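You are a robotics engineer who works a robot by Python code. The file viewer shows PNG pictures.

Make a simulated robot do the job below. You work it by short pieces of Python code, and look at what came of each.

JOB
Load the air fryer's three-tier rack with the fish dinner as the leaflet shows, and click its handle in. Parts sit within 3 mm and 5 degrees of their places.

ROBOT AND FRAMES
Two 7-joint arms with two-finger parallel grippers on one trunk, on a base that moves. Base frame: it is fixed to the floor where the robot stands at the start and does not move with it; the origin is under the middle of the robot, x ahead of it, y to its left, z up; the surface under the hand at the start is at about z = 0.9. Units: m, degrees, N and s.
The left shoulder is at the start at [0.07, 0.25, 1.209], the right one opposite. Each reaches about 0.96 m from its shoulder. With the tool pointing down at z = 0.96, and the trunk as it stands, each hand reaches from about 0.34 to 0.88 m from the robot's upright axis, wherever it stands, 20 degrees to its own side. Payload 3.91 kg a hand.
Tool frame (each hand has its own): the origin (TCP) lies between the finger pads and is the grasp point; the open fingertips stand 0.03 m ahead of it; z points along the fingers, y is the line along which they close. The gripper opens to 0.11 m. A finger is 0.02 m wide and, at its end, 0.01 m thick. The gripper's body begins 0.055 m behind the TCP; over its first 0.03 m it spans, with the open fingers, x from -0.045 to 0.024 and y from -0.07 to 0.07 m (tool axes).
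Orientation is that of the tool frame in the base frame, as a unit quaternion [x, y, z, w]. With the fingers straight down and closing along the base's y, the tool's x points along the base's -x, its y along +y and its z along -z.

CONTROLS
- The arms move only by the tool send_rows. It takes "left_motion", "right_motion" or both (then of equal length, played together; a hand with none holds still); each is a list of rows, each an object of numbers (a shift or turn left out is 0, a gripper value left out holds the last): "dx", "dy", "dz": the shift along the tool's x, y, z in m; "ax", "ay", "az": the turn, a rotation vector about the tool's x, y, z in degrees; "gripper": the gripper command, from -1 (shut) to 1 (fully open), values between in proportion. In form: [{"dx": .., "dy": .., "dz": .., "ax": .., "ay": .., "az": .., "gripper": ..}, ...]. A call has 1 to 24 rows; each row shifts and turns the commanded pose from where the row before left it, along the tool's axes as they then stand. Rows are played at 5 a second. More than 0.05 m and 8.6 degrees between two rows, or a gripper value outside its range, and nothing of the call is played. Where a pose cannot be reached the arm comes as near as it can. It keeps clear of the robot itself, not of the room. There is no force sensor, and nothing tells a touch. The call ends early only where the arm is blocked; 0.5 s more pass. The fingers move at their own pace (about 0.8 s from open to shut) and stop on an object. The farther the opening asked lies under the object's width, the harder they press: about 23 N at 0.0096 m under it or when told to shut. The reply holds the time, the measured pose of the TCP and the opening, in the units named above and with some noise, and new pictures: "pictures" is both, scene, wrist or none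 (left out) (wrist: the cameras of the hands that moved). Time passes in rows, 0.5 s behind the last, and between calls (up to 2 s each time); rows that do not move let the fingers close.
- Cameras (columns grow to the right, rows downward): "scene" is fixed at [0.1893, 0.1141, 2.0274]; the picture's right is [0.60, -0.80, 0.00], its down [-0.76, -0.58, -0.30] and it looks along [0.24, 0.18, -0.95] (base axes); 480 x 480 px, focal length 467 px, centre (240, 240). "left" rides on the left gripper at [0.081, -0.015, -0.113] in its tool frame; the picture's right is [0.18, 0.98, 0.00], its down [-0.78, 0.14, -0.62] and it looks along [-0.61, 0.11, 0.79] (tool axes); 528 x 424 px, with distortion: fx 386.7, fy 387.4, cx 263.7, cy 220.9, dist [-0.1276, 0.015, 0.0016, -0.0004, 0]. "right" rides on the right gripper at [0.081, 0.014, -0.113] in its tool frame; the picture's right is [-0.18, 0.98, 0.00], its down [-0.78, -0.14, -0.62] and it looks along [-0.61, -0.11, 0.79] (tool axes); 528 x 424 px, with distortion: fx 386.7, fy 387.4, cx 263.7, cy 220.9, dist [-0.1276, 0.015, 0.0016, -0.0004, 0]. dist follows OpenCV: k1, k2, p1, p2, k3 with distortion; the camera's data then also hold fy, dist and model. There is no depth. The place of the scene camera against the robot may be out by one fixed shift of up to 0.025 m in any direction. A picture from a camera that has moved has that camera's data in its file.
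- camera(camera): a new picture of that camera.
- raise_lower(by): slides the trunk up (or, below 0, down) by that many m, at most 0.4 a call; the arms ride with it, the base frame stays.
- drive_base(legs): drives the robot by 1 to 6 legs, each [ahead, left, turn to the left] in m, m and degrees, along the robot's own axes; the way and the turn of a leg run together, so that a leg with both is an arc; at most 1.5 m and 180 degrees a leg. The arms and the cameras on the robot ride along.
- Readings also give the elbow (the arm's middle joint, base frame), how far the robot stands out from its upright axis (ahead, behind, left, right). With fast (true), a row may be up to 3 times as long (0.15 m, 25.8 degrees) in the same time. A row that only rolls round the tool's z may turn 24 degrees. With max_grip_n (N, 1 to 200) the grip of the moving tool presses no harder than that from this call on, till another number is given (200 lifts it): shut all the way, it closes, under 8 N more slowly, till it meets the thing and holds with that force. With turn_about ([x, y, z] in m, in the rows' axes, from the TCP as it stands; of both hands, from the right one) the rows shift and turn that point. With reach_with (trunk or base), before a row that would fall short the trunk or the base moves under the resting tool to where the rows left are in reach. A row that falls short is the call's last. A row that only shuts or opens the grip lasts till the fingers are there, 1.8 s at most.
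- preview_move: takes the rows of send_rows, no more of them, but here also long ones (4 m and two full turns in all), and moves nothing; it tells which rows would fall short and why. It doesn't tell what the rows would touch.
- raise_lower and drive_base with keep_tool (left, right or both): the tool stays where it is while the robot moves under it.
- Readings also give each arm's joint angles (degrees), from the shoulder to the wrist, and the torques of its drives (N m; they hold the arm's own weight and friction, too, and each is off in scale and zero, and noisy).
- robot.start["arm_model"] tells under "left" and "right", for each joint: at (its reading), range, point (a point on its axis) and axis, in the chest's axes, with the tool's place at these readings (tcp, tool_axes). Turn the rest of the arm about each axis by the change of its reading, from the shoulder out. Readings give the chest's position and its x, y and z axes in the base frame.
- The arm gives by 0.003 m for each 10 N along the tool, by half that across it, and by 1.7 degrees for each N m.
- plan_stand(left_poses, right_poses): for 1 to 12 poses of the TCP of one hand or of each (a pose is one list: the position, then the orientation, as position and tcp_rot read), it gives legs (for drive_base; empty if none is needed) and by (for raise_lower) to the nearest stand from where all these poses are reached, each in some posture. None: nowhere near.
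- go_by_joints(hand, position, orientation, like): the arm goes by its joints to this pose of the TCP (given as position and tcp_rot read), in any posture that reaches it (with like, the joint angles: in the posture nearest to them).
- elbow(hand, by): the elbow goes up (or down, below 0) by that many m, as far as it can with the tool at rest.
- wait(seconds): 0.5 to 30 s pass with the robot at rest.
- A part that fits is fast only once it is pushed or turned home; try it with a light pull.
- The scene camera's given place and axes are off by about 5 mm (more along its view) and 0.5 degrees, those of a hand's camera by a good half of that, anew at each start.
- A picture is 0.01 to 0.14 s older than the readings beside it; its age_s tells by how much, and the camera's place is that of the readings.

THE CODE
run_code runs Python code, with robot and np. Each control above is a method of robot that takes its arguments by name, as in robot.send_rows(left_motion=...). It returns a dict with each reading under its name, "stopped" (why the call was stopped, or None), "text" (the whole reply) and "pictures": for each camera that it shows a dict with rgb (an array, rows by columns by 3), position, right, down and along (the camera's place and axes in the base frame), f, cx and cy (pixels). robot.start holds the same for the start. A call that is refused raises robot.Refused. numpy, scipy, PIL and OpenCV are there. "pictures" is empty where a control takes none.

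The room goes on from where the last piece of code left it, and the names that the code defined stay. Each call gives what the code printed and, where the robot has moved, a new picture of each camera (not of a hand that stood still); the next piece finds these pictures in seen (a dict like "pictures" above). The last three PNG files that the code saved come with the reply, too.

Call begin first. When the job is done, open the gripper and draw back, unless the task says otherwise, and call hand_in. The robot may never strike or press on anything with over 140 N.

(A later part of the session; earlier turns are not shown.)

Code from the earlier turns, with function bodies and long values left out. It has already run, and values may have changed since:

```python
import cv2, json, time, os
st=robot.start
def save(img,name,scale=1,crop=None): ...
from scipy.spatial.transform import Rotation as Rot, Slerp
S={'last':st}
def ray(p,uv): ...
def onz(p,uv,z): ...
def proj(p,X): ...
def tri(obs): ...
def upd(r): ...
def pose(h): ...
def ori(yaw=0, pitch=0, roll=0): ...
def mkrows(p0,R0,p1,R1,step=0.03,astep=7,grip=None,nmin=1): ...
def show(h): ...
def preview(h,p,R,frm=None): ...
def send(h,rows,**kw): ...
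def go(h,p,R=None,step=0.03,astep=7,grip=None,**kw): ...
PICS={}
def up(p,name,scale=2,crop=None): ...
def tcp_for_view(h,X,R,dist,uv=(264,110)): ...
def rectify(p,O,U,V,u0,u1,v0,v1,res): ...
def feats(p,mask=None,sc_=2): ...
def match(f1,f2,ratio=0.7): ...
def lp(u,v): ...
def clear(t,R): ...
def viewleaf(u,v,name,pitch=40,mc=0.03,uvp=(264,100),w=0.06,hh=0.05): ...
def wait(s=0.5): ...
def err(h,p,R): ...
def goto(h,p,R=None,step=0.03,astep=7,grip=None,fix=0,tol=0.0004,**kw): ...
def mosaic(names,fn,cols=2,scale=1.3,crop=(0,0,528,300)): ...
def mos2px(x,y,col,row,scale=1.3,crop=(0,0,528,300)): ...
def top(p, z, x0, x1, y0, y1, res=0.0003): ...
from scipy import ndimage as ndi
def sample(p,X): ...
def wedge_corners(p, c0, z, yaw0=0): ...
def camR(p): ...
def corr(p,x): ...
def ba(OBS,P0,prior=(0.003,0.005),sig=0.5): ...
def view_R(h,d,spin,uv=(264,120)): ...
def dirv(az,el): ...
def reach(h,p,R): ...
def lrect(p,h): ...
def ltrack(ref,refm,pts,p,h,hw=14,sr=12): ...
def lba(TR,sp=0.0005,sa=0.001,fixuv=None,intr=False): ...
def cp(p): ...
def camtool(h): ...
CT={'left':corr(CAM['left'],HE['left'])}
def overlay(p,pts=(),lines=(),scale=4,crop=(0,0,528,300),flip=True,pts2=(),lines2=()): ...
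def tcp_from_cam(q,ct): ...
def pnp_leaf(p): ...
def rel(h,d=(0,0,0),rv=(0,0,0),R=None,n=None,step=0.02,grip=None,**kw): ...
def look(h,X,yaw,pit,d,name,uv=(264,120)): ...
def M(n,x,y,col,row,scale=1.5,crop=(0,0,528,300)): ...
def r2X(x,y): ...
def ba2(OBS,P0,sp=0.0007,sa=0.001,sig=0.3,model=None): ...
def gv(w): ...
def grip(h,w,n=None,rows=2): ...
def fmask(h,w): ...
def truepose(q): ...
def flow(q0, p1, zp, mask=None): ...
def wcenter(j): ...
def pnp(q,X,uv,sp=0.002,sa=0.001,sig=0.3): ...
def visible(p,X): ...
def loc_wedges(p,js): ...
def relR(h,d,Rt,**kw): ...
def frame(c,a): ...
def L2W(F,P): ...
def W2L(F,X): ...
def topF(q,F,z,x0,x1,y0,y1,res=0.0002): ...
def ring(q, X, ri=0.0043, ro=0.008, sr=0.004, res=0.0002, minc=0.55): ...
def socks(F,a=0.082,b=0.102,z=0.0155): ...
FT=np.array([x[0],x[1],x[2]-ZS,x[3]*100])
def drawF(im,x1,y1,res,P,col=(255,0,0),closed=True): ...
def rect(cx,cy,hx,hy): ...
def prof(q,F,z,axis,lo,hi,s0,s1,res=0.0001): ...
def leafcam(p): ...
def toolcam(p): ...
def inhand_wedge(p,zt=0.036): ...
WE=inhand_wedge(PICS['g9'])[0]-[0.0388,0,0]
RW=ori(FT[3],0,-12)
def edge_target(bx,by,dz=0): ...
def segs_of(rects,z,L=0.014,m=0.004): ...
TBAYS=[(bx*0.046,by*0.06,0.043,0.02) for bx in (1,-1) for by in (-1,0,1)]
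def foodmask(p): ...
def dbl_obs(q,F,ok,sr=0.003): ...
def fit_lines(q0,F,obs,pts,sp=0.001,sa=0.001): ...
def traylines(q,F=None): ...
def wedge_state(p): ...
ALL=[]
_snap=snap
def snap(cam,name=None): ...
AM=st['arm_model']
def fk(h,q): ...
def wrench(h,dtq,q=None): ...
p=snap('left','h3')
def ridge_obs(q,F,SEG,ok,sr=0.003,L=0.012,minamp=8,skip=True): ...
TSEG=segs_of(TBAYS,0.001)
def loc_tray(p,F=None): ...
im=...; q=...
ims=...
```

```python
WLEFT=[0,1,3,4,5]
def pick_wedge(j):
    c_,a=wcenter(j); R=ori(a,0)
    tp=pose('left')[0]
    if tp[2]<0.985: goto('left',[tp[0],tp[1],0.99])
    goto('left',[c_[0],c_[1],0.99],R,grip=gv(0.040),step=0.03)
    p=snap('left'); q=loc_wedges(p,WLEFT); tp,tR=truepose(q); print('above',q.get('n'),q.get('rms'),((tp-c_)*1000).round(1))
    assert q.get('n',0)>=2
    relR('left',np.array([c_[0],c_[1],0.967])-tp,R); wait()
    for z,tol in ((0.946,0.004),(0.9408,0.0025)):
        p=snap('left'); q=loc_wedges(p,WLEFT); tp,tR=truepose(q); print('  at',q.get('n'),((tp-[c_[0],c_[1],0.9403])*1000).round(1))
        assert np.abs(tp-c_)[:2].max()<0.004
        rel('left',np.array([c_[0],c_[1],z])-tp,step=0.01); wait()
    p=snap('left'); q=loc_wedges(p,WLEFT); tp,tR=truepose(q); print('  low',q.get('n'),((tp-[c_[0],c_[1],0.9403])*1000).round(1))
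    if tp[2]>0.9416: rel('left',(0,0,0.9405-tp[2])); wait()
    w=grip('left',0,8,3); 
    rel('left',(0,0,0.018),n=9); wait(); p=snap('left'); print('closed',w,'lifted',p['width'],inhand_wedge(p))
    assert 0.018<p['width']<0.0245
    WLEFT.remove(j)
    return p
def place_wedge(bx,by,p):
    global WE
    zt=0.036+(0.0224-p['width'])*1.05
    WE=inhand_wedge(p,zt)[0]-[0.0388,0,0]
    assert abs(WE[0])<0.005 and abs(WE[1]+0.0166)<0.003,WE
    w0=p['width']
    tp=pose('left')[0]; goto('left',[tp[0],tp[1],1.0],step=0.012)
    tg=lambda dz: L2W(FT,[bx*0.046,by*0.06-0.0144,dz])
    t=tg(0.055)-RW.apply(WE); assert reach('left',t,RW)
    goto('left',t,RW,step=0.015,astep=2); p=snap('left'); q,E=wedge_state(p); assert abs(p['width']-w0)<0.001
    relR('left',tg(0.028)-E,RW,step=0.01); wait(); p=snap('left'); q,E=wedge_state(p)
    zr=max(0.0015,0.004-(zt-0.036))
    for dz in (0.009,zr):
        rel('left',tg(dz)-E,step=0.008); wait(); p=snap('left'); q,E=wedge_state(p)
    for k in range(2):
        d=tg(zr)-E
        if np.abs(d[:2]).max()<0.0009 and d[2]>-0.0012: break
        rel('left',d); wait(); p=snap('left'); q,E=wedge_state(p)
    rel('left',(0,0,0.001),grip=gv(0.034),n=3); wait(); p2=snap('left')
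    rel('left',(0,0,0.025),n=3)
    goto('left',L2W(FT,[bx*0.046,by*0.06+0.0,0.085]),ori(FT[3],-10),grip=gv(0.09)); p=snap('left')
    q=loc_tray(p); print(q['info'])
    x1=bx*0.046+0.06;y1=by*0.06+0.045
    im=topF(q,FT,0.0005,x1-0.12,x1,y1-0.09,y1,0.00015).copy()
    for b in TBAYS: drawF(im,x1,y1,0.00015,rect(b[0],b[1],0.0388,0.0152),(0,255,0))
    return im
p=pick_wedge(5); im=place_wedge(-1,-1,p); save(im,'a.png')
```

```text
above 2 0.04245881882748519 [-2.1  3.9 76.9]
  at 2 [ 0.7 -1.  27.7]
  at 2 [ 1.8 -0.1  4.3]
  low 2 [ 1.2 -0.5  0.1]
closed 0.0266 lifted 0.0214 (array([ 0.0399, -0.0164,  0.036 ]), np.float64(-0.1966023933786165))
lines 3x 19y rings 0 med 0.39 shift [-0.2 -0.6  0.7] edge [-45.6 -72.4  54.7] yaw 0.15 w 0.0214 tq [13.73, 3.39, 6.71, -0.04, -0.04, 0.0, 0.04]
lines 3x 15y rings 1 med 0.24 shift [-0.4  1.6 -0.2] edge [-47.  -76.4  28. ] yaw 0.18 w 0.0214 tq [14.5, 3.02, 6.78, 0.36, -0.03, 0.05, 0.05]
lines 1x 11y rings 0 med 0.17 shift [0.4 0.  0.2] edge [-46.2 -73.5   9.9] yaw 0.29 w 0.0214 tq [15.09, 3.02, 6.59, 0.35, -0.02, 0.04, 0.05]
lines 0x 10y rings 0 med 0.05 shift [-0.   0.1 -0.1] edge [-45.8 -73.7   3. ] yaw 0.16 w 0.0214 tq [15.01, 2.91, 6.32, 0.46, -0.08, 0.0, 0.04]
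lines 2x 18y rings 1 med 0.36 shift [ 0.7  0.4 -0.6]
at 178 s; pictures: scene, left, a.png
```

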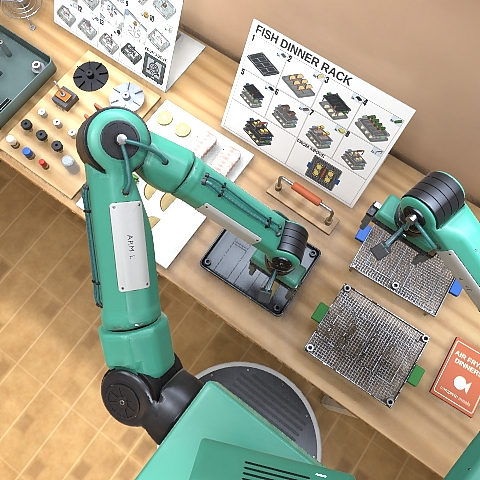

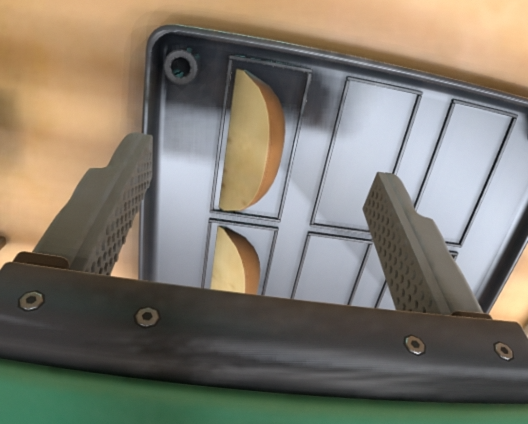

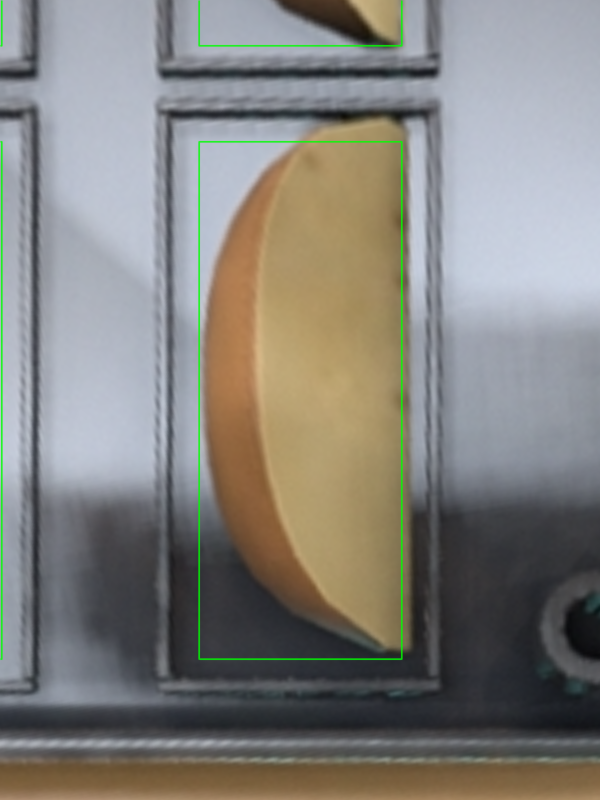

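```python
ims=[]
for p in ALL[-3:-1]:
    q=loc_tray(p); print(q['info'])
    im=topF(q,FT,0.001,-0.105,0.015,-0.105,-0.015,0.00013).copy()
    for b in TBAYS: drawF(im,0.015,-0.015,0.00013,rect(*b))
    ims.append(im)
save(np.hstack(ims),'a.png')
mosaic(ALL[-3:-1],'b.png',2,2.5,(120,0,400,280))
```

```text
lines 0x 10y rings 0 med 0.05 shift [-0.   0.1 -0.1]
lines 0x 9y rings 0 med 0.06 shift [-0.1  0.1 -0.2]
at 178 s; pictures: a.png, b.png
```

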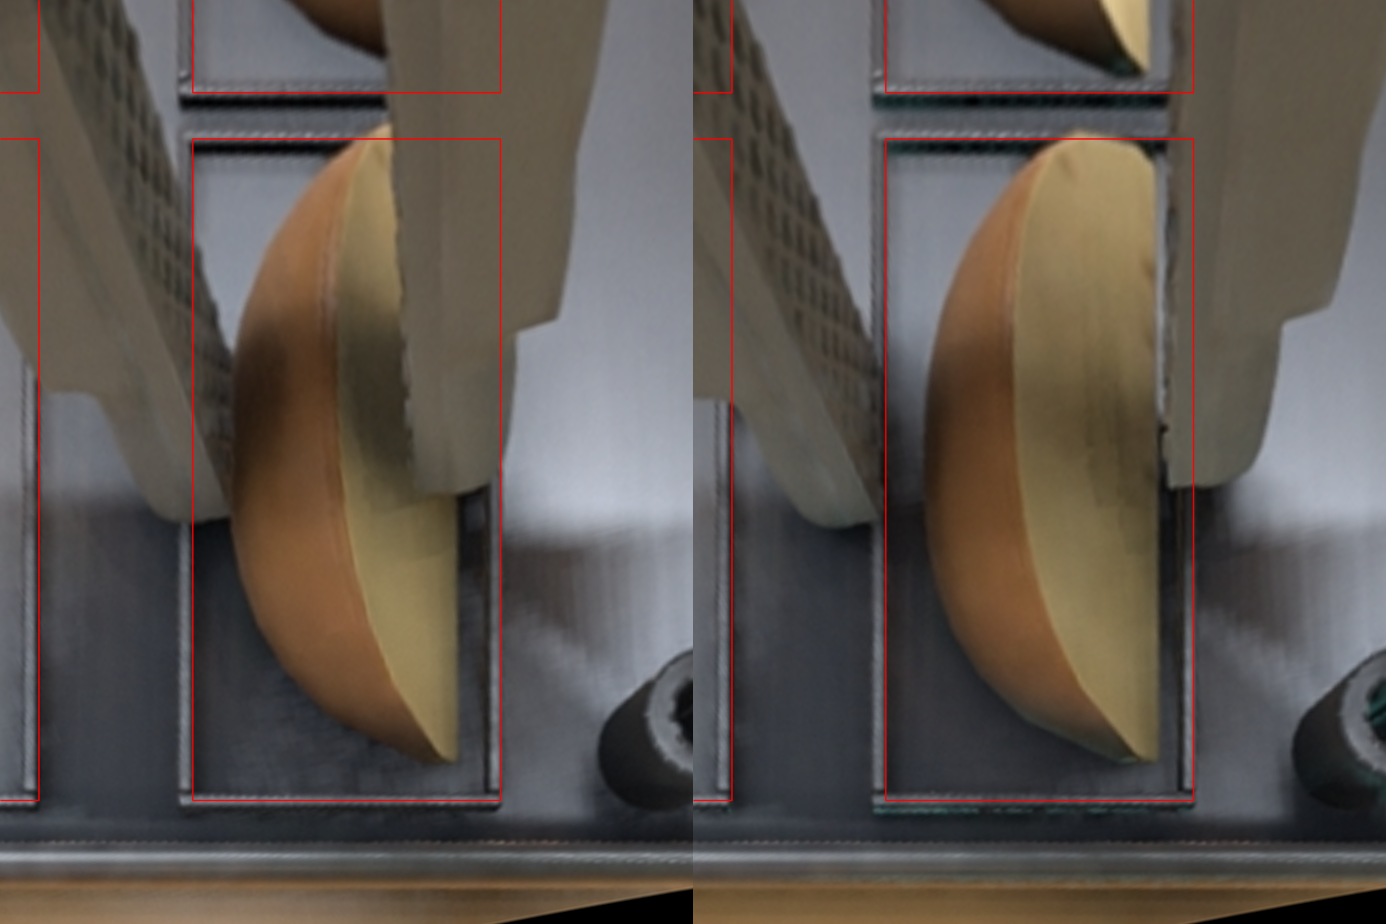

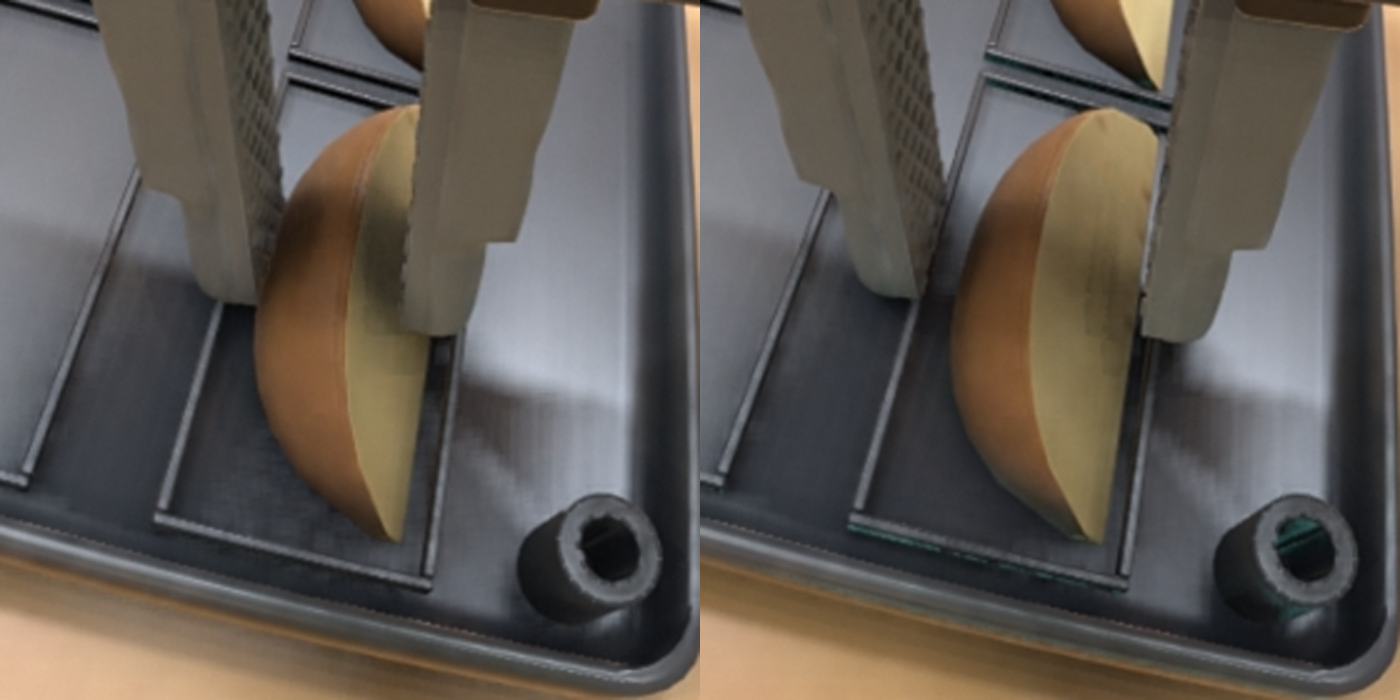

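```python
def lookdown(h,X,hgt,yaw,name=None,uv=(264,130)):
    # camera straight above X
    rt=ray(CT[h],uv)[0]; pit=-np.degrees(np.arctan2(-rt[0],rt[2]))
    R=ori(yaw,pit); t=np.array(X)+[0,0,hgt]-R.apply(CT[h]['position'])
    assert reach(h,t,R)
    goto(h,t,R,grip=1); return snap(h,name)
p=lookdown('left',L2W(FT,[0.01,-0.045,0]),0.30,FT[3],'v0'); show('left')
q=cp(p); pts=[]
for X in socks(FT):
    r=ring(q,X,minc=0.75)
    if r is not None: pts.append((X,proj(q,r[0])[0]))
q=fit_lines(q,FT,[],pts); print(q['info'])
im=topF(q,FT,0.002,-0.105,0.105,-0.125,0.05,0.00018).copy()
for b in TBAYS: drawF(im,0.105,0.05,0.00018,rect(*b)); drawF(im,0.105,0.05,0.00018,rect(b[0],b[1],0.0388,0.0152),(0,255,0))
save(im,'a.png')
im=np.full((900,1500,3),255,np.uint8)
for k,(pp,axis,lo,hi,s0) in enumerate([(ALL[-4],1,-0.082,-0.068,-0.09),(ALL[-4],0,-0.068,-0.05,-0.125),(PICS['h1'],1,0.01,0.024,-0.09),(PICS['h1'],0,-0.068,-0.05,-0.035)]):
    s_,v=prof(cp(pp),FT,0.002,axis,lo,hi,s0,s0+0.075)
    cv2.polylines(im,[np.c_[(s_-s0)*20000,220*(k+1)-np.nan_to_num(v)*1.3].astype(np.int32)],False,(0,0,200),1)
for t in np.arange(0,0.075,0.005): cv2.line(im,(int(t*20000+.5),0),(int(t*20000+.5),900),(255,150,150),1)
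save(im,'b.png')
```

```text
left p [0.4778 0.2339 1.0755] yaw,pitch,roll [  3.03 -23.79  -0.06] w 0.1094 q [-52.8, 139.2, 47.0, 108.9, 132.0, -81.3, 50.6]
lines 0x 0y rings 2 med 0.09 shift [-0.1  0.3 -0.1]
at 180 s; pictures: scene, left, a.png, b.png
```

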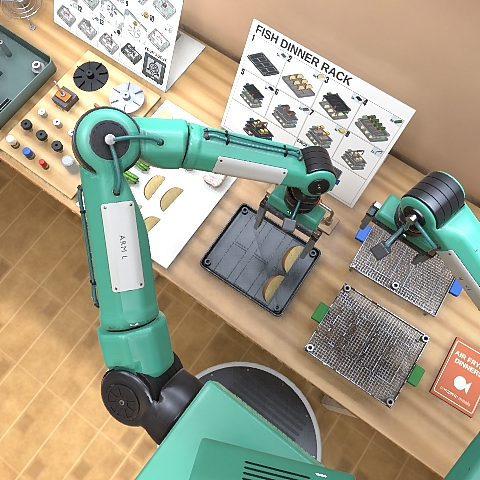

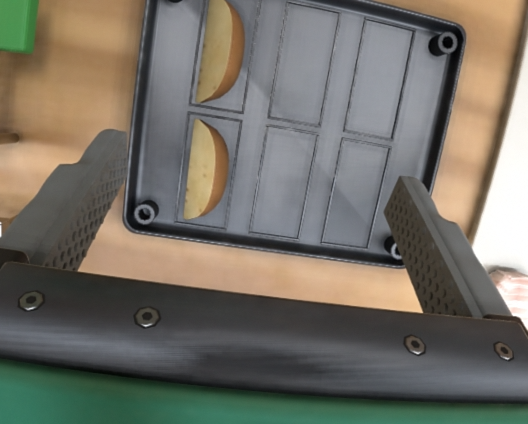

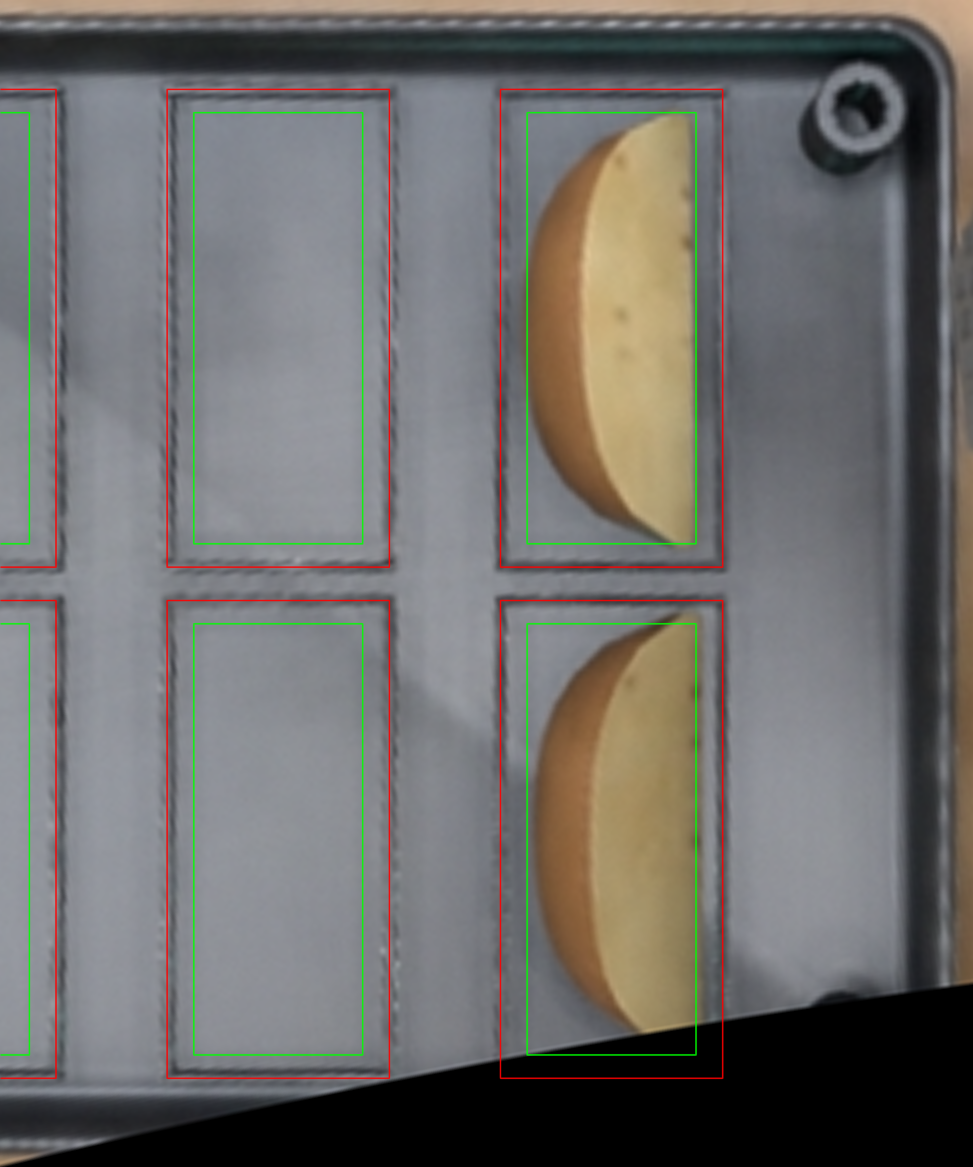

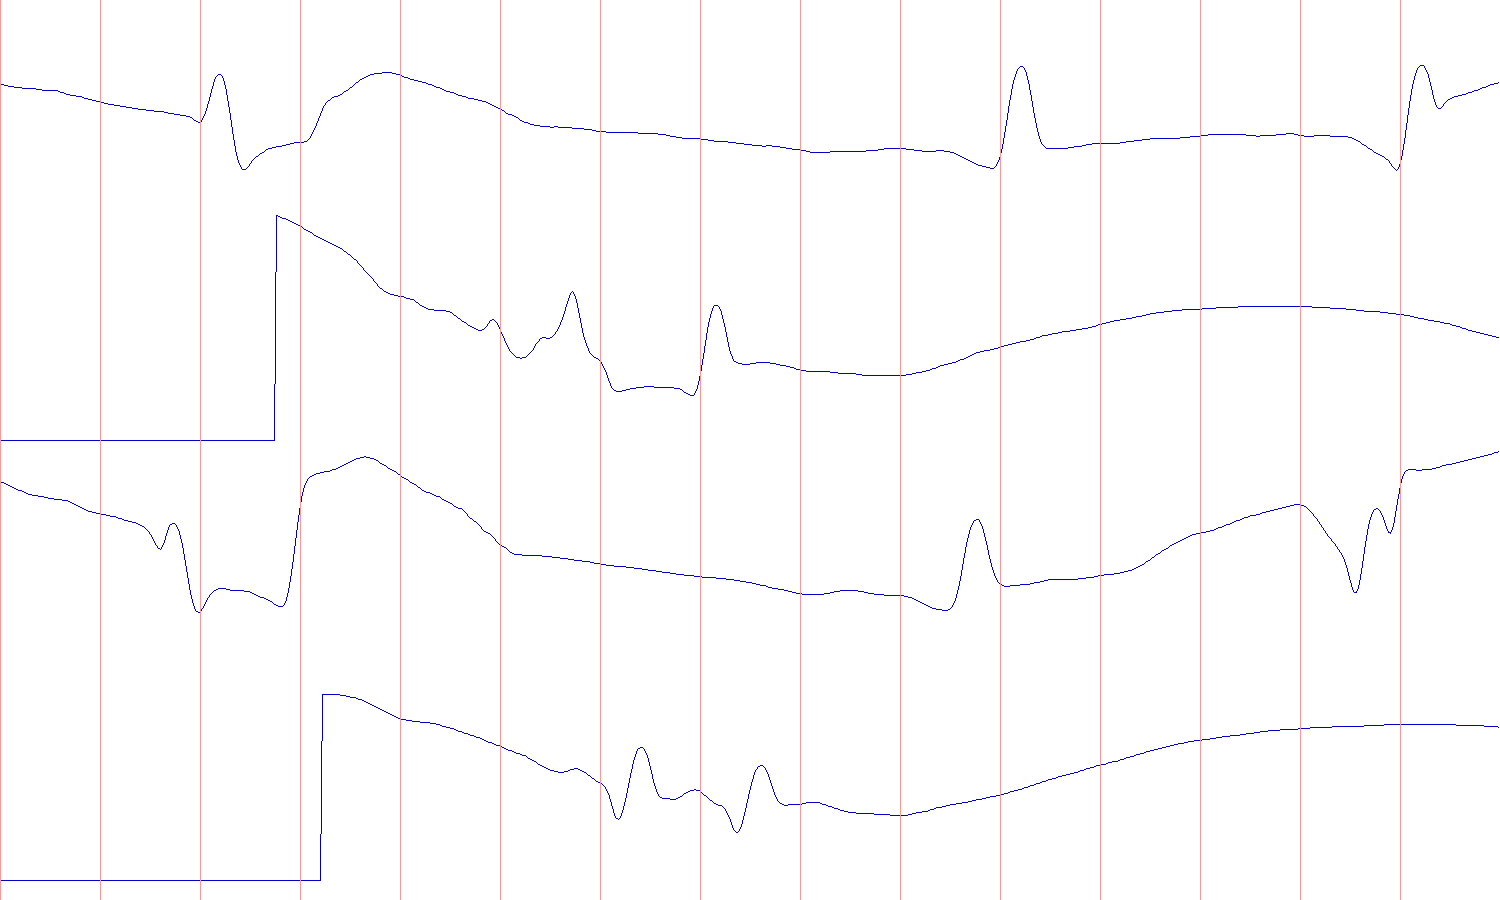

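```python
def hl_obs(q,F,SEG,ok,sr=0.0026,L=0.010,minamp=8,maxang=(0.75,0.42),sg=5):
    obs=[]; res=0.0001
    s_=np.arange(-sr-0.0018,sr+0.0018,res); t=np.linspace(-L/2,L/2,11); cam=W2L(F,q['position'])
    for x_,y_,z_,ax in SEG:
        ax=int(ax); d=np.abs(np.array([x_,y_])-cam[:2])/(cam[2]-z_)
        if d[ax]>maxang[ax] or d.max()>0.8: continue
        P=np.zeros((len(s_),len(t),3))+[x_,y_,z_]; P[...,ax]+=s_[:,None]; P[...,1-ax]+=t[None]
        Wp=L2W(F,P); uv=np.round(proj(q,Wp[22:-22:6,::3].reshape(-1,3))).astype(int)
        if (uv<0).any() or (uv[:,0]>527).any() or (uv[:,1]>423).any() or not ok[uv[:,1],uv[:,0]].all(): continue
        v=sample(q,Wp).min(-1).mean(1)
        if np.isnan(v).any(): continue
        v=ndi.gaussian_filter1d(v,2); w=2*sg+1
        e=np.minimum(v[w:-w]-v[:-2*w],v[w:-w]-v[2*w:]); e2=v[w:-w]-(v[:-2*w]+v[2*w:])/2
        k=np.where(e>minamp*0.5,e2,-1).argmax()
        if e[k]<minamp*0.5 or e2[k]<minamp or k<4 or k>len(e)-5: continue
        Q=np.array([x_,y_,z_]); Q[ax]+=s_[k+w]
        obs.append((proj(q,L2W(F,Q))[0],ax,(x_,y_)[ax],z_))
    return obs
TSEG=segs_of(TBAYS,0.002,L=0.0105)
def foodmask(p,dil=3):
    im=p['rgb'].astype(int); m=((im.max(-1)-im[...,2])>18)
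    return cv2.dilate(cv2.morphologyEx(m.astype(np.uint8),cv2.MORPH_OPEN,np.ones((3,3))),np.ones((dil,dil)))>0
def loc_tray(p,F=None):
    F=FT if F is None else F
    q0=cp(p); q=q0; ok=(fmask(p['hand'],p['width'])>0)&~foodmask(p)
    for it in range(2):
        obs=hl_obs(q,F,TSEG,ok); pts=[]
        for X in socks(F):
            u=proj(q,X)[0]
            if 0<u[0]<528 and 0<u[1]<310:
                r=ring(q,X,minc=0.8)
                if r is not None: pts.append((X,proj(q,r[0])[0]))
        q=fit_lines(q0,F,obs,pts,sp=0.0008)
    return q
ims=[]
for p in (PICS['h1'],ALL[-4],ALL[-5],ALL[-6]):
    q=loc_tray(p); print(q['info'],truepose(q)[0],p['tcp'][0])
    x1=0.105 if p is PICS['h1'] else 0.015
    im=topF(q,FT,0.002,x1-0.12,x1,-0.11,-0.01,0.0002).copy()[:600,:500]
    for b in TBAYS: drawF(im,x1,-0.01,0.0002,rect(*b))
    ims.append(im)
save(np.vstack([np.hstack(ims[:2]),np.hstack(ims[2:])]),'a.png')
```

```text
lines 12x 5y rings 1 med 0.04 shift [1.2 0.2 0.2] [0.4915 0.2141 0.9399] [0.4904 0.2149 0.9406]
lines 6x 7y rings 0 med 0.07 shift [-1.  -0.   0.2] [0.3995 0.2082 0.9397] [0.3981 0.2081 0.941 ]
lines 6x 7y rings 0 med 0.40 shift [-0.1 -0.3  0.9] [0.399  0.2087 0.9461] [0.3996 0.2083 0.9468]
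lines 9x 11y rings 1 med 0.12 shift [-1.   1.3  0.1] [0.3982 0.2056 0.9645] [0.3973 0.2051 0.9653]
at 180 s; pictures: a.png
```

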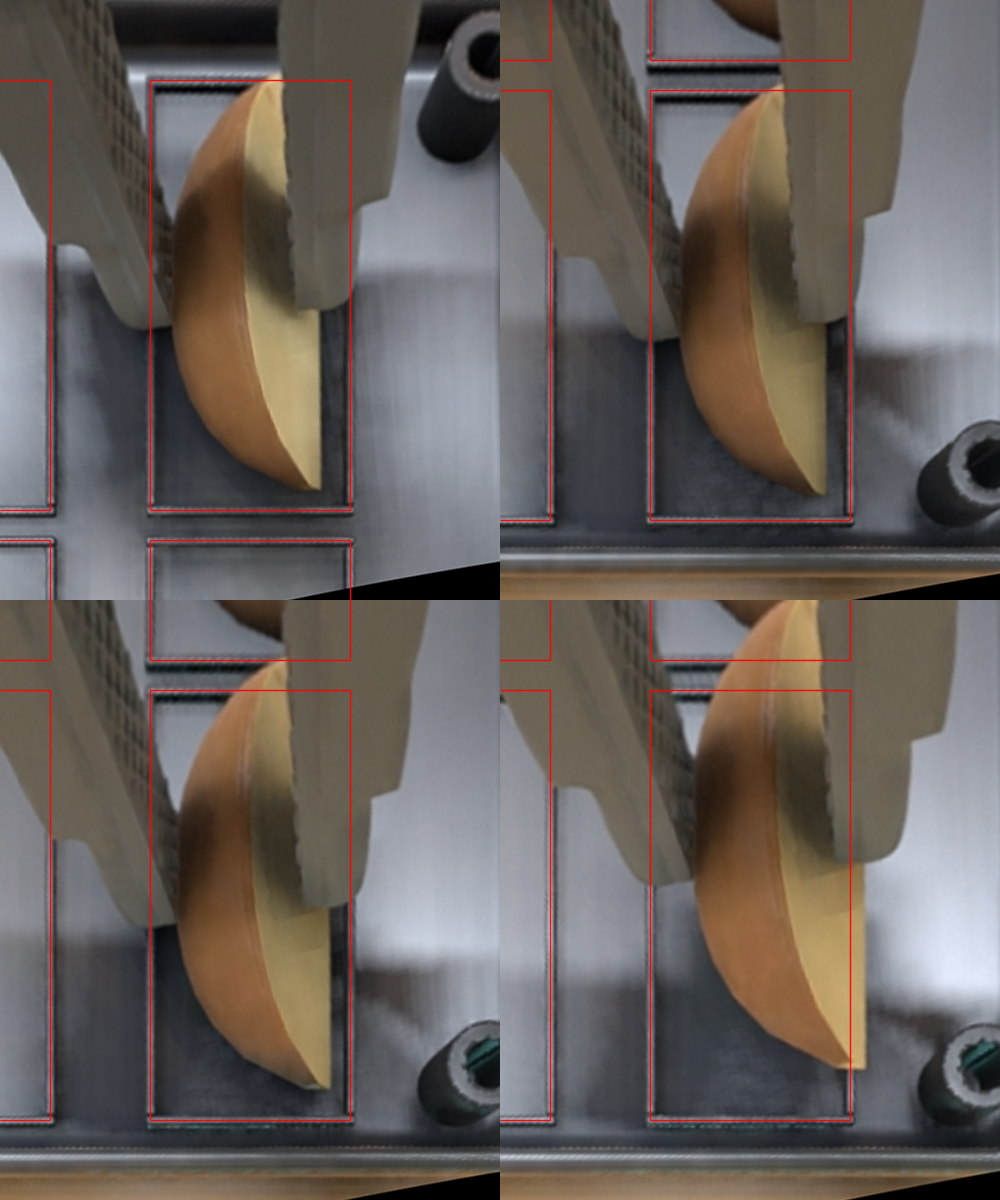

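```python
def meas_wedge(q,bx,by,F=None,z=0.0012):
    F=FT if F is None else F
    res=0.0001; c=np.array([bx*0.046,by*0.06-0.0152,z])
    us=np.linspace(-0.03,0.03,25); vs=np.arange(-0.005,0.005,res)
    P=c+np.stack(np.meshgrid(us,vs,indexing='ij')+(np.zeros((len(us),len(vs))),),-1)
    im=sample(q,L2W(F,P)); b=im[...,0]-im[...,2]
    if np.isnan(b).any(): return None
    v=np.array([vs[np.argmax(r>(r[:8].mean()+r[-8:].mean())/2)] for r in b]); f=np.polyfit(us,v,1); ends=[]
    for s_ in (-1,1):
        u2=s_*np.arange(0.032,0.046,res); P=c+np.array([[[u,np.polyval(f,u)+dv,0] for dv in (0.0008,0.0012,0.0016)] for u in u2])
        im=sample(q,L2W(F,P)); b=(im[...,0]-im[...,2]).mean(1)
        ends.append(u2[np.argmax(b<(b[:8].mean()+b[-8:].mean())/2)])
    return dict(dx=round(500*(ends[0]+ends[1]),1),near=round(1000*(ends[0]+0.0388),1),dy=round(1000*f[1],1),yaw=round(np.degrees(f[0]),1),L=round(1000*(ends[1]-ends[0]),1))
def place_wedge(bx,by,p):
    global WE
    zt=0.036+(0.0224-p['width'])*1.05
    WE=inhand_wedge(p,zt)[0]-[0.0388,0,0]
    assert abs(WE[0])<0.005 and abs(WE[1]+0.0166)<0.003,WE
    w0=p['width']
    tp=pose('left')[0]; goto('left',[tp[0],tp[1],1.0],step=0.012)
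    tg=lambda dz: L2W(FT,[bx*0.046-0.0003,by*0.06-0.0141,dz])
    t=tg(0.055)-RW.apply(WE); assert reach('left',t,RW)
    goto('left',t,RW,step=0.015,astep=2); p=snap('left'); q,E=wedge_state(p); assert abs(p['width']-w0)<0.001
    relR('left',tg(0.028)-E,RW,step=0.01); wait(); p=snap('left'); q,E=wedge_state(p)
    zr=max(0.002,0.004-(zt-0.036))
    for dz in (0.008,zr):
        rel('left',tg(dz)-E,step=0.008); wait(); p=snap('left'); q,E=wedge_state(p)
    for k in range(3):
        d=tg(zr)-E
        if np.abs(d[:2]).max()<0.0007 and d[2]>-0.0012: break
        rel('left',d); wait(); p=snap('left'); q,E=wedge_state(p)
    rel('left',(0,0,0.001),grip=gv(0.034),n=3); wait(); p2=snap('left')
    rel('left',(0,0,0.025),n=3)
    goto('left',L2W(FT,[bx*0.046,by*0.06+0.0,0.085]),ori(FT[3],-10),grip=gv(0.09)); p=snap('left')
    q=loc_tray(p); print(q['info'],meas_wedge(q,bx,by))
    x1=bx*0.046+0.06;y1=by*0.06+0.045
    im=topF(q,FT,0.0012,x1-0.12,x1,y1-0.09,y1,0.00015).copy()
    for b in TBAYS: drawF(im,x1,y1,0.00015,rect(b[0],b[1],0.0388,0.0152),(0,255,0))
    return im
for p,b in ((PICS['h3'],(1,-1)),(ALL[-2],(-1,-1))):
    q=loc_tray(p); print(q['info'],meas_wedge(q,*b))
p=pick_wedge(1); im=place_wedge(1,0,p); save(im,'a.png')
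```

```text
lines 20x 10y rings 2 med 0.24 shift [-0.1  0.1  0.2] {'dx': np.float64(-0.5), 'near': np.float64(-0.7), 'dy': np.float64(0.6), 'yaw': np.float64(0.8), 'L': np.float64(78.0)}
lines 14x 11y rings 1 med 6.19 shift [ 0.4 -0.2  0.7] {'dx': np.float64(1.8), 'near': np.float64(1.1), 'dy': np.float64(-0.9), 'yaw': np.float64(0.6), 'L': np.float64(78.9)}
above 2 0.10382328561092004 [-0.   0.4 74.2]
  at 2 [ 1.3 -0.5 28.1]
  at None [-1.2  0.6  5.2]
  low 2 [ 0.7 -0.8  1.5]
closed 0.027 lifted 0.0213 (array([ 0.0401, -0.0165,  0.036 ]), np.float64(-0.3089448365040205))
lines 15x 15y rings 2 med 0.14 shift [ 0.5 -0.   2.7] edge [ 45.  -13.7  55. ] yaw -0.54 w 0.0213 tq [15.76, 4.33, 7.88, -0.63, 0.01, -0.06, 0.0]
lines 14x 14y rings 2 med 0.07 shift [ 0.2 -0.8  0.4] edge [ 46.3 -14.2  28.2] yaw -0.02 w 0.0213 tq [16.12, 4.3, 7.81, -0.43, 0.01, 0.0, 0.08]
lines 13x 12y rings 2 med 0.27 shift [ 0.  -1.3  0.9] edge [ 45.3 -14.6   9.2] yaw 0.41 w 0.0213 tq [16.2, 3.97, 7.66, -0.3, 0.04, -0.03, 0.04]
lines 14x 13y rings 2 med 0.28 shift [0.7 0.3 0.6] edge [ 45.1 -13.5   3. ] yaw 0.42 w 0.0216 tq [16.38, 4.3, 7.58, -0.21, 0.02, -0.01, 0.04]
lines 20x 18y rings 1 med 0.16 shift [-0.  -0.8  0.7] {'dx': np.float64(0.2), 'near': np.float64(0.1), 'dy': np.float64(0.9), 'yaw': np.float64(0.7), 'L': np.float64(77.8)}
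at 210 s; pictures: scene, left, a.png
```

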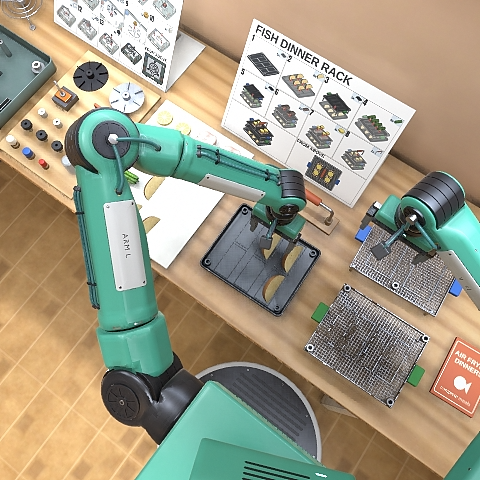

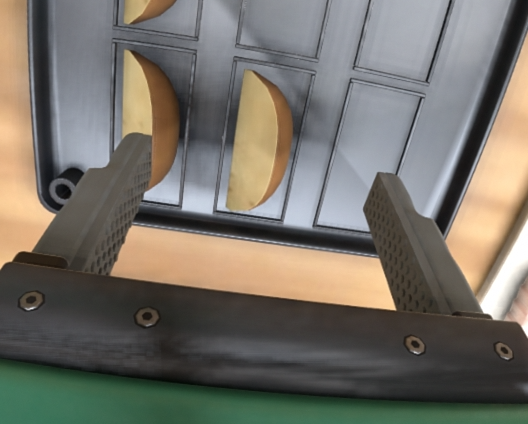

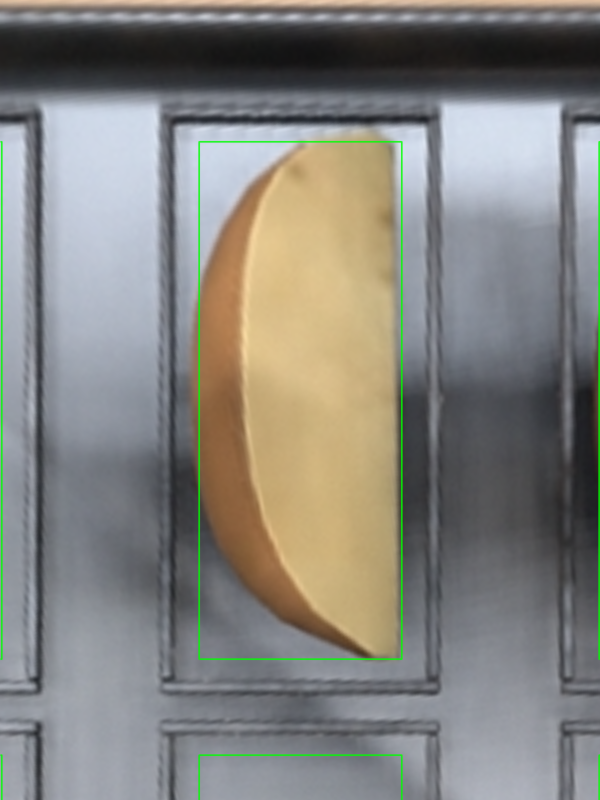

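```python
p=pick_wedge(4); im=place_wedge(-1,0,p); save(im,'a.png')
```

```text
above 2 0.13261027024882227 [ 1.3  1.1 76.7]
  at 2 [-0.1 -2.2 26.6]
  at 2 [-0.4  1.2  6.3]
  low 2 [-1.1  0.7  0.8]
closed 0.0267 lifted 0.0216 (array([ 0.0389, -0.0164,  0.036 ]), np.float64(-0.09830148604526731))
lines 8x 15y rings 1 med 0.03 shift [-1.5 -0.6  1.5] edge [-45.5 -15.4  54.8] yaw 0.03 w 0.0216 tq [11.75, 5.03, 7.11, 0.26, -0.01, -0.02, 0.02]
lines 8x 13y rings 0 med 0.08 shift [ 0.8 -0.2  0.3] edge [-48.  -12.2  29.4] yaw 0.09 w 0.0216 tq [12.17, 5.12, 6.95, 0.53, -0.01, 0.05, 0.08]
lines 9x 11y rings 0 med 0.11 shift [-0.2 -0.9  1.1] edge [-45.7 -14.6   7.3] yaw 0.0 w 0.0216 tq [12.38, 5.03, 6.59, 0.68, -0.01, 0.02, 0.03]
lines 9x 11y rings 0 med 0.12 shift [-0.6 -1.6  1.1] edge [-45.3 -14.    3.2] yaw 0.07 w 0.0215 tq [12.97, 4.58, 6.52, 0.55, -0.02, 0.0, 0.07]
lines 9x 11y rings 0 med 0.05 shift [-0.6 -1.6  1.1] edge [-45.7 -14.2   3.2] yaw 0.08 w 0.0215 tq [12.68, 4.95, 6.54, 0.76, 0.04, 0.02, 0.06]
lines 14x 22y rings 2 med 0.87 shift [-1.3  0.6  1.1] {'dx': np.float64(3.6), 'near': np.float64(2.9), 'dy': np.float64(-0.5), 'yaw': np.float64(0.1), 'L': np.float64(79.0)}
at 239 s; pictures: scene, left, a.png
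```

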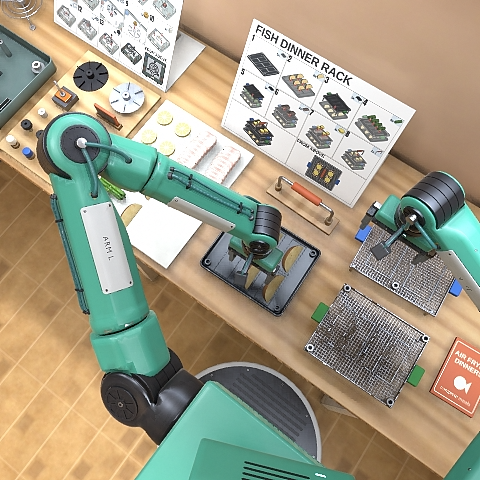

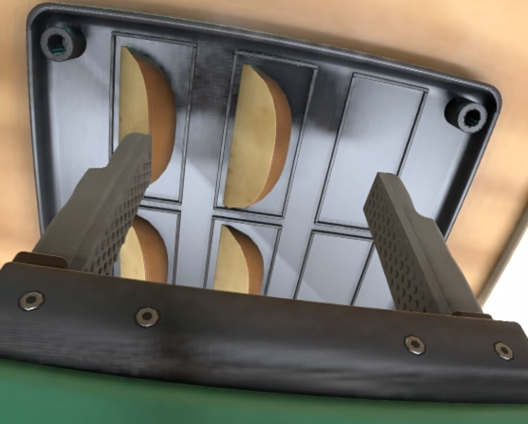

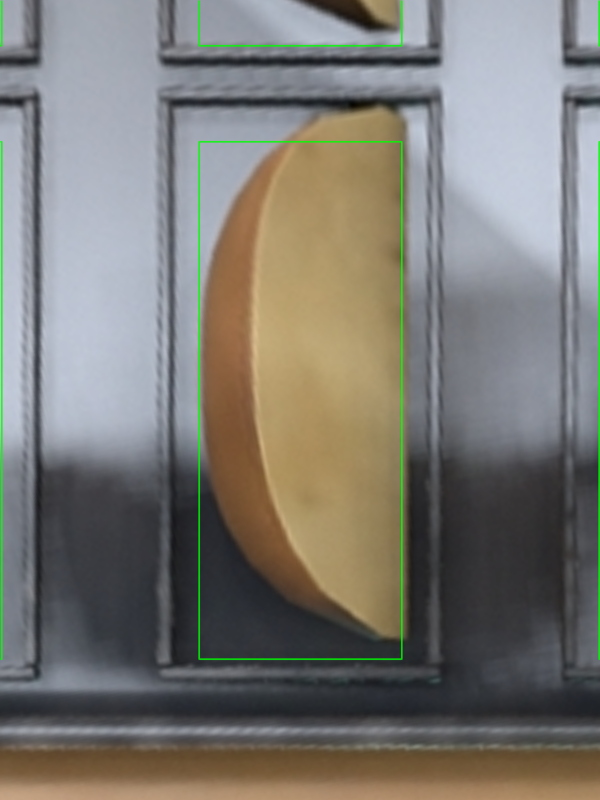

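```python
def loc_gen(p,F,SEG,SOCK,okf=None,minc=0.8,**kw):
    q0=cp(p); q=q0; ok=(fmask(p['hand'],p['width'])>0)&~foodmask(p) if okf is None else okf(p)
    pts=[]
    for X in SOCK:
        u=proj(q,X)[0]
        if 0<u[0]<528 and 0<u[1]<310:
            r=ring(q,X,minc=minc)
            if r is not None: pts.append((X,proj(q,r[0])[0]))
    if pts: q=fit_lines(q0,F,[],pts,sp=0.0008)
    for sr in ((0.0018,0.0014) if pts else (0.0026,0.0014)):
        obs=hl_obs(q,F,SEG,ok,sr=sr,**kw)
        q=fit_lines(q0,F,obs,pts,sp=0.0008)
    return q
def loc_tray(p,F=None):
    F=FT if F is None else F
    return loc_gen(p,F,TSEG,socks(F),maxang=(0.5,0.42))
q=loc_tray(ALL[-1]); print(q['info'],meas_wedge(q,-1,0))
p=pick_wedge(0); im=place_wedge(1,1,p); save(im,'a.png')
```

```text
lines 6x 15y rings 2 med 0.04 shift [-1.  -1.3  1.6] {'dx': np.float64(1.6), 'near': np.float64(1.1), 'dy': np.float64(-0.4), 'yaw': np.float64(0.3), 'L': np.float64(78.6)}
above 2 0.07825938026504103 [ 0.5 -1.1 76.8]
  at 2 [ 0.1  0.3 26.8]
  at 2 [-1.7  0.9  8.1]
  low None [-0.2  1.1 -0.9]
closed 0.0267 lifted 0.0219 (array([ 0.0387, -0.0164,  0.036 ]), np.float64(2.1291314812621546e-15))
lines 9x 7y rings 0 med 0.02 shift [-1.2 -0.3  0.3] edge [45.1 47.  56.4] yaw -0.29 w 0.0219 tq [13.91, 6.37, 7.89, -0.83, 0.04, -0.05, 0.03]
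lines 9x 9y rings 0 med 0.16 shift [ 0.6 -2.3  5.1] edge [47.2 46.6 22.6] yaw 0.22 w 0.0219 tq [14.58, 6.3, 7.79, -0.51, 0.04, -0.04, 0.07]
lines 8x 6y rings 0 med 0.27 shift [-0.  -1.3  4.9] edge [45.6 45.3  8.1] yaw 0.25 w 0.0219 tq [14.76, 5.62, 7.65, -0.35, 0.04, -0.03, 0.04]
lines 7x 6y rings 0 med 0.23 shift [ 1.  -1.8  4. ] edge [44.8 46.5  2.7] yaw 0.18 w 0.0219 tq [14.95, 5.6, 7.62, -0.38, 0.04, -0.03, 0.05]
lines 5x 7y rings 0 med 0.27 shift [ 0.5 -3.5  3.6] edge [46.2 45.8  3.9] yaw 0.26 w 0.0219 tq [14.78, 5.92, 7.53, -0.27, 0.03, 0.01, 0.05]
lines 14x 18y rings 1 med 0.03 shift [-1.1  0.7  0.9] {'dx': np.float64(-0.1), 'near': np.float64(-0.3), 'dy': np.float64(-0.6), 'yaw': np.float64(0.6), 'L': np.float64(78.0)}
at 268 s; pictures: scene, left, a.png
```

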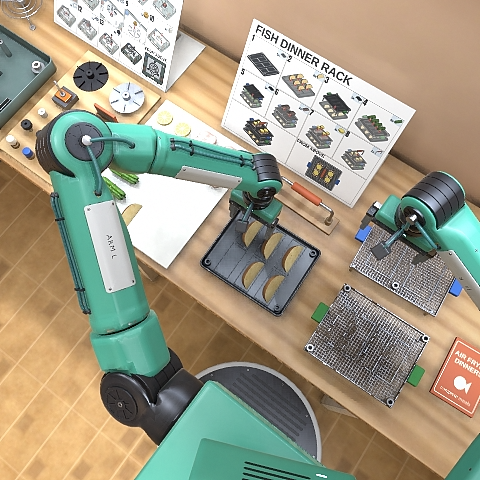

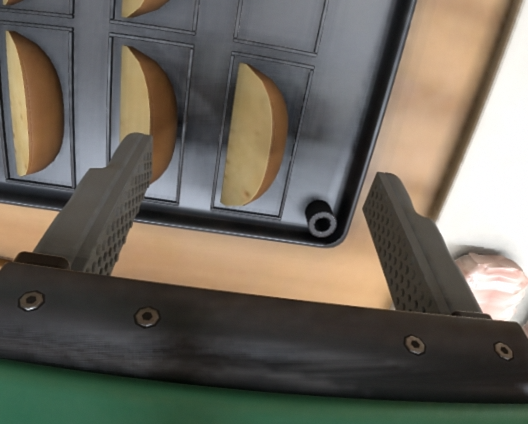

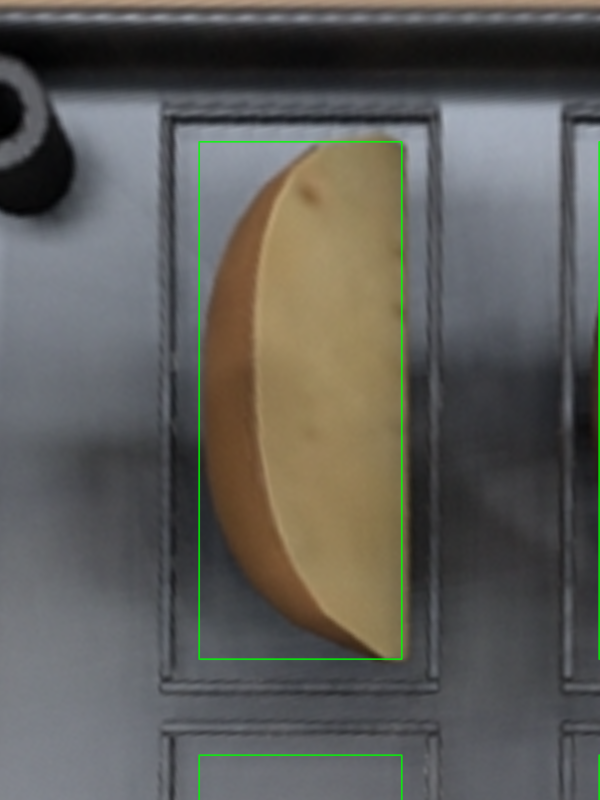

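```python
def wedge_state(p):
    q=loc_tray(p); tp,tR=truepose(q)
    zr=(truepose(cp(p))[0][2]+p['tcp'][0][2])/2-0.0007
    if abs(tp[2]-zr)>0.002:
        d=tR.apply(WE)+tp-q['position']; tp=tp+d/d[2]*(zr-tp[2])*[0.5,0.5,1]
    e=W2L(FT,tp+tR.apply(WE))
    ax=tR.apply([-1,0,0]); yaw=np.degrees(np.arctan2(ax[1],ax[0]))-FT[3]
    print(q['info'],'edge',(e*1000).round(1),'yaw',round(yaw,2),'w',p['width'],'tq',S['last']['left_joint torques'])
    return q,tp+tR.apply(WE)+[0.0004,0,0]
p=pick_wedge(3); im=place_wedge(-1,1,p); save(im,'a.png')
ims=[]
for bx in (1,-1):
    p=lookdown('left',L2W(FT,[bx*0.046-0.015,0.0,0]),0.26,FT[3],f'v{bx}'); q=loc_tray(p); print(q['info'])
    for by in (1,0,-1): print(bx,by,{k:float(v) for k,v in meas_wedge(q,bx,by).items()})
    x1=bx*0.046+0.056
    im=topF(q,FT,0.0012,x1-0.112,x1,-0.12,0.12,0.00018).copy()[:620,:1330]
    for b in TBAYS: drawF(im,x1,0.12,0.00018,rect(b[0],b[1],0.0388,0.0152),(0,255,0))
    ims.append(im)
save(np.vstack(ims),'b.png')
```

```text
above 2 0.003868487129362177 [ 0.8 -0.  79.9]
  at 2 [-0.  -0.7 24.9]
  at 2 [1.  1.3 4.8]
  low 2 [-0.5  0.3  0.6]
closed 0.0271 lifted 0.0221 (array([ 0.0386, -0.0164,  0.036 ]), np.float64(-0.32298749258272186))
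lines 4x 10y rings 2 med 0.21 shift [ 0.2 -2.1 -0.3] edge [-47.3  44.5  51.4] yaw -0.03 w 0.0221 tq [10.22, 8.38, 6.96, 0.19, 0.02, -0.04, 0.05]
lines 4x 8y rings 1 med 0.19 shift [-0.3 -0.5  0.3] edge [-46.8  46.7  30.1] yaw 0.04 w 0.0221 tq [10.45, 7.93, 7.16, 0.3, 0.06, -0.01, 0.06]
lines 3x 9y rings 1 med 0.23 shift [-0.3 -1.9  0.3] edge [-44.4  46.1   6.8] yaw -0.05 w 0.0221 tq [11.33, 7.59, 6.88, 0.53, 0.03, 0.0, 0.02]
lines 4x 8y rings 1 med 0.14 shift [-0.5 -0.5  0.2] edge [-47.1  45.5   4.6] yaw -0.02 w 0.0221 tq [10.92, 7.57, 6.85, 0.58, 0.03, 0.01, 0.03]
lines 5x 14y rings 1 med 0.11 shift [ 0.2 -0.2  1.1] {'dx': np.float64(-0.2), 'near': np.float64(-0.4), 'dy': np.float64(-0.3), 'yaw': np.float64(0.5), 'L': np.float64(78.0)}
lines 10x 11y rings 1 med 0.24 shift [-0.2  0.8  1.4]
1 1 {'dx': 0.1, 'near': -0.0, 'dy': -0.9, 'yaw': 0.1, 'L': 77.7}
1 0 {'dx': 0.5, 'near': 0.3, 'dy': 1.0, 'yaw': 0.3, 'L': 77.9}
1 -1 {'dx': -3.6, 'near': -0.3, 'dy': -0.9, 'yaw': -5.4, 'L': 71.1}
lines 14x 23y rings 2 med 0.08 shift [0.3 0.2 0.6]
-1 1 {'dx': -0.2, 'near': -0.4, 'dy': -0.7, 'yaw': 0.5, 'L': 78.0}
-1 0 {'dx': 1.3, 'near': 1.0, 'dy': -0.5, 'yaw': -0.1, 'L': 78.1}
-1 -1 {'dx': -2.8, 'near': 1.3, 'dy': -2.3, 'yaw': -2.9, 'L': 69.5}
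at 299 s; pictures: scene, left, a.png, b.png
```

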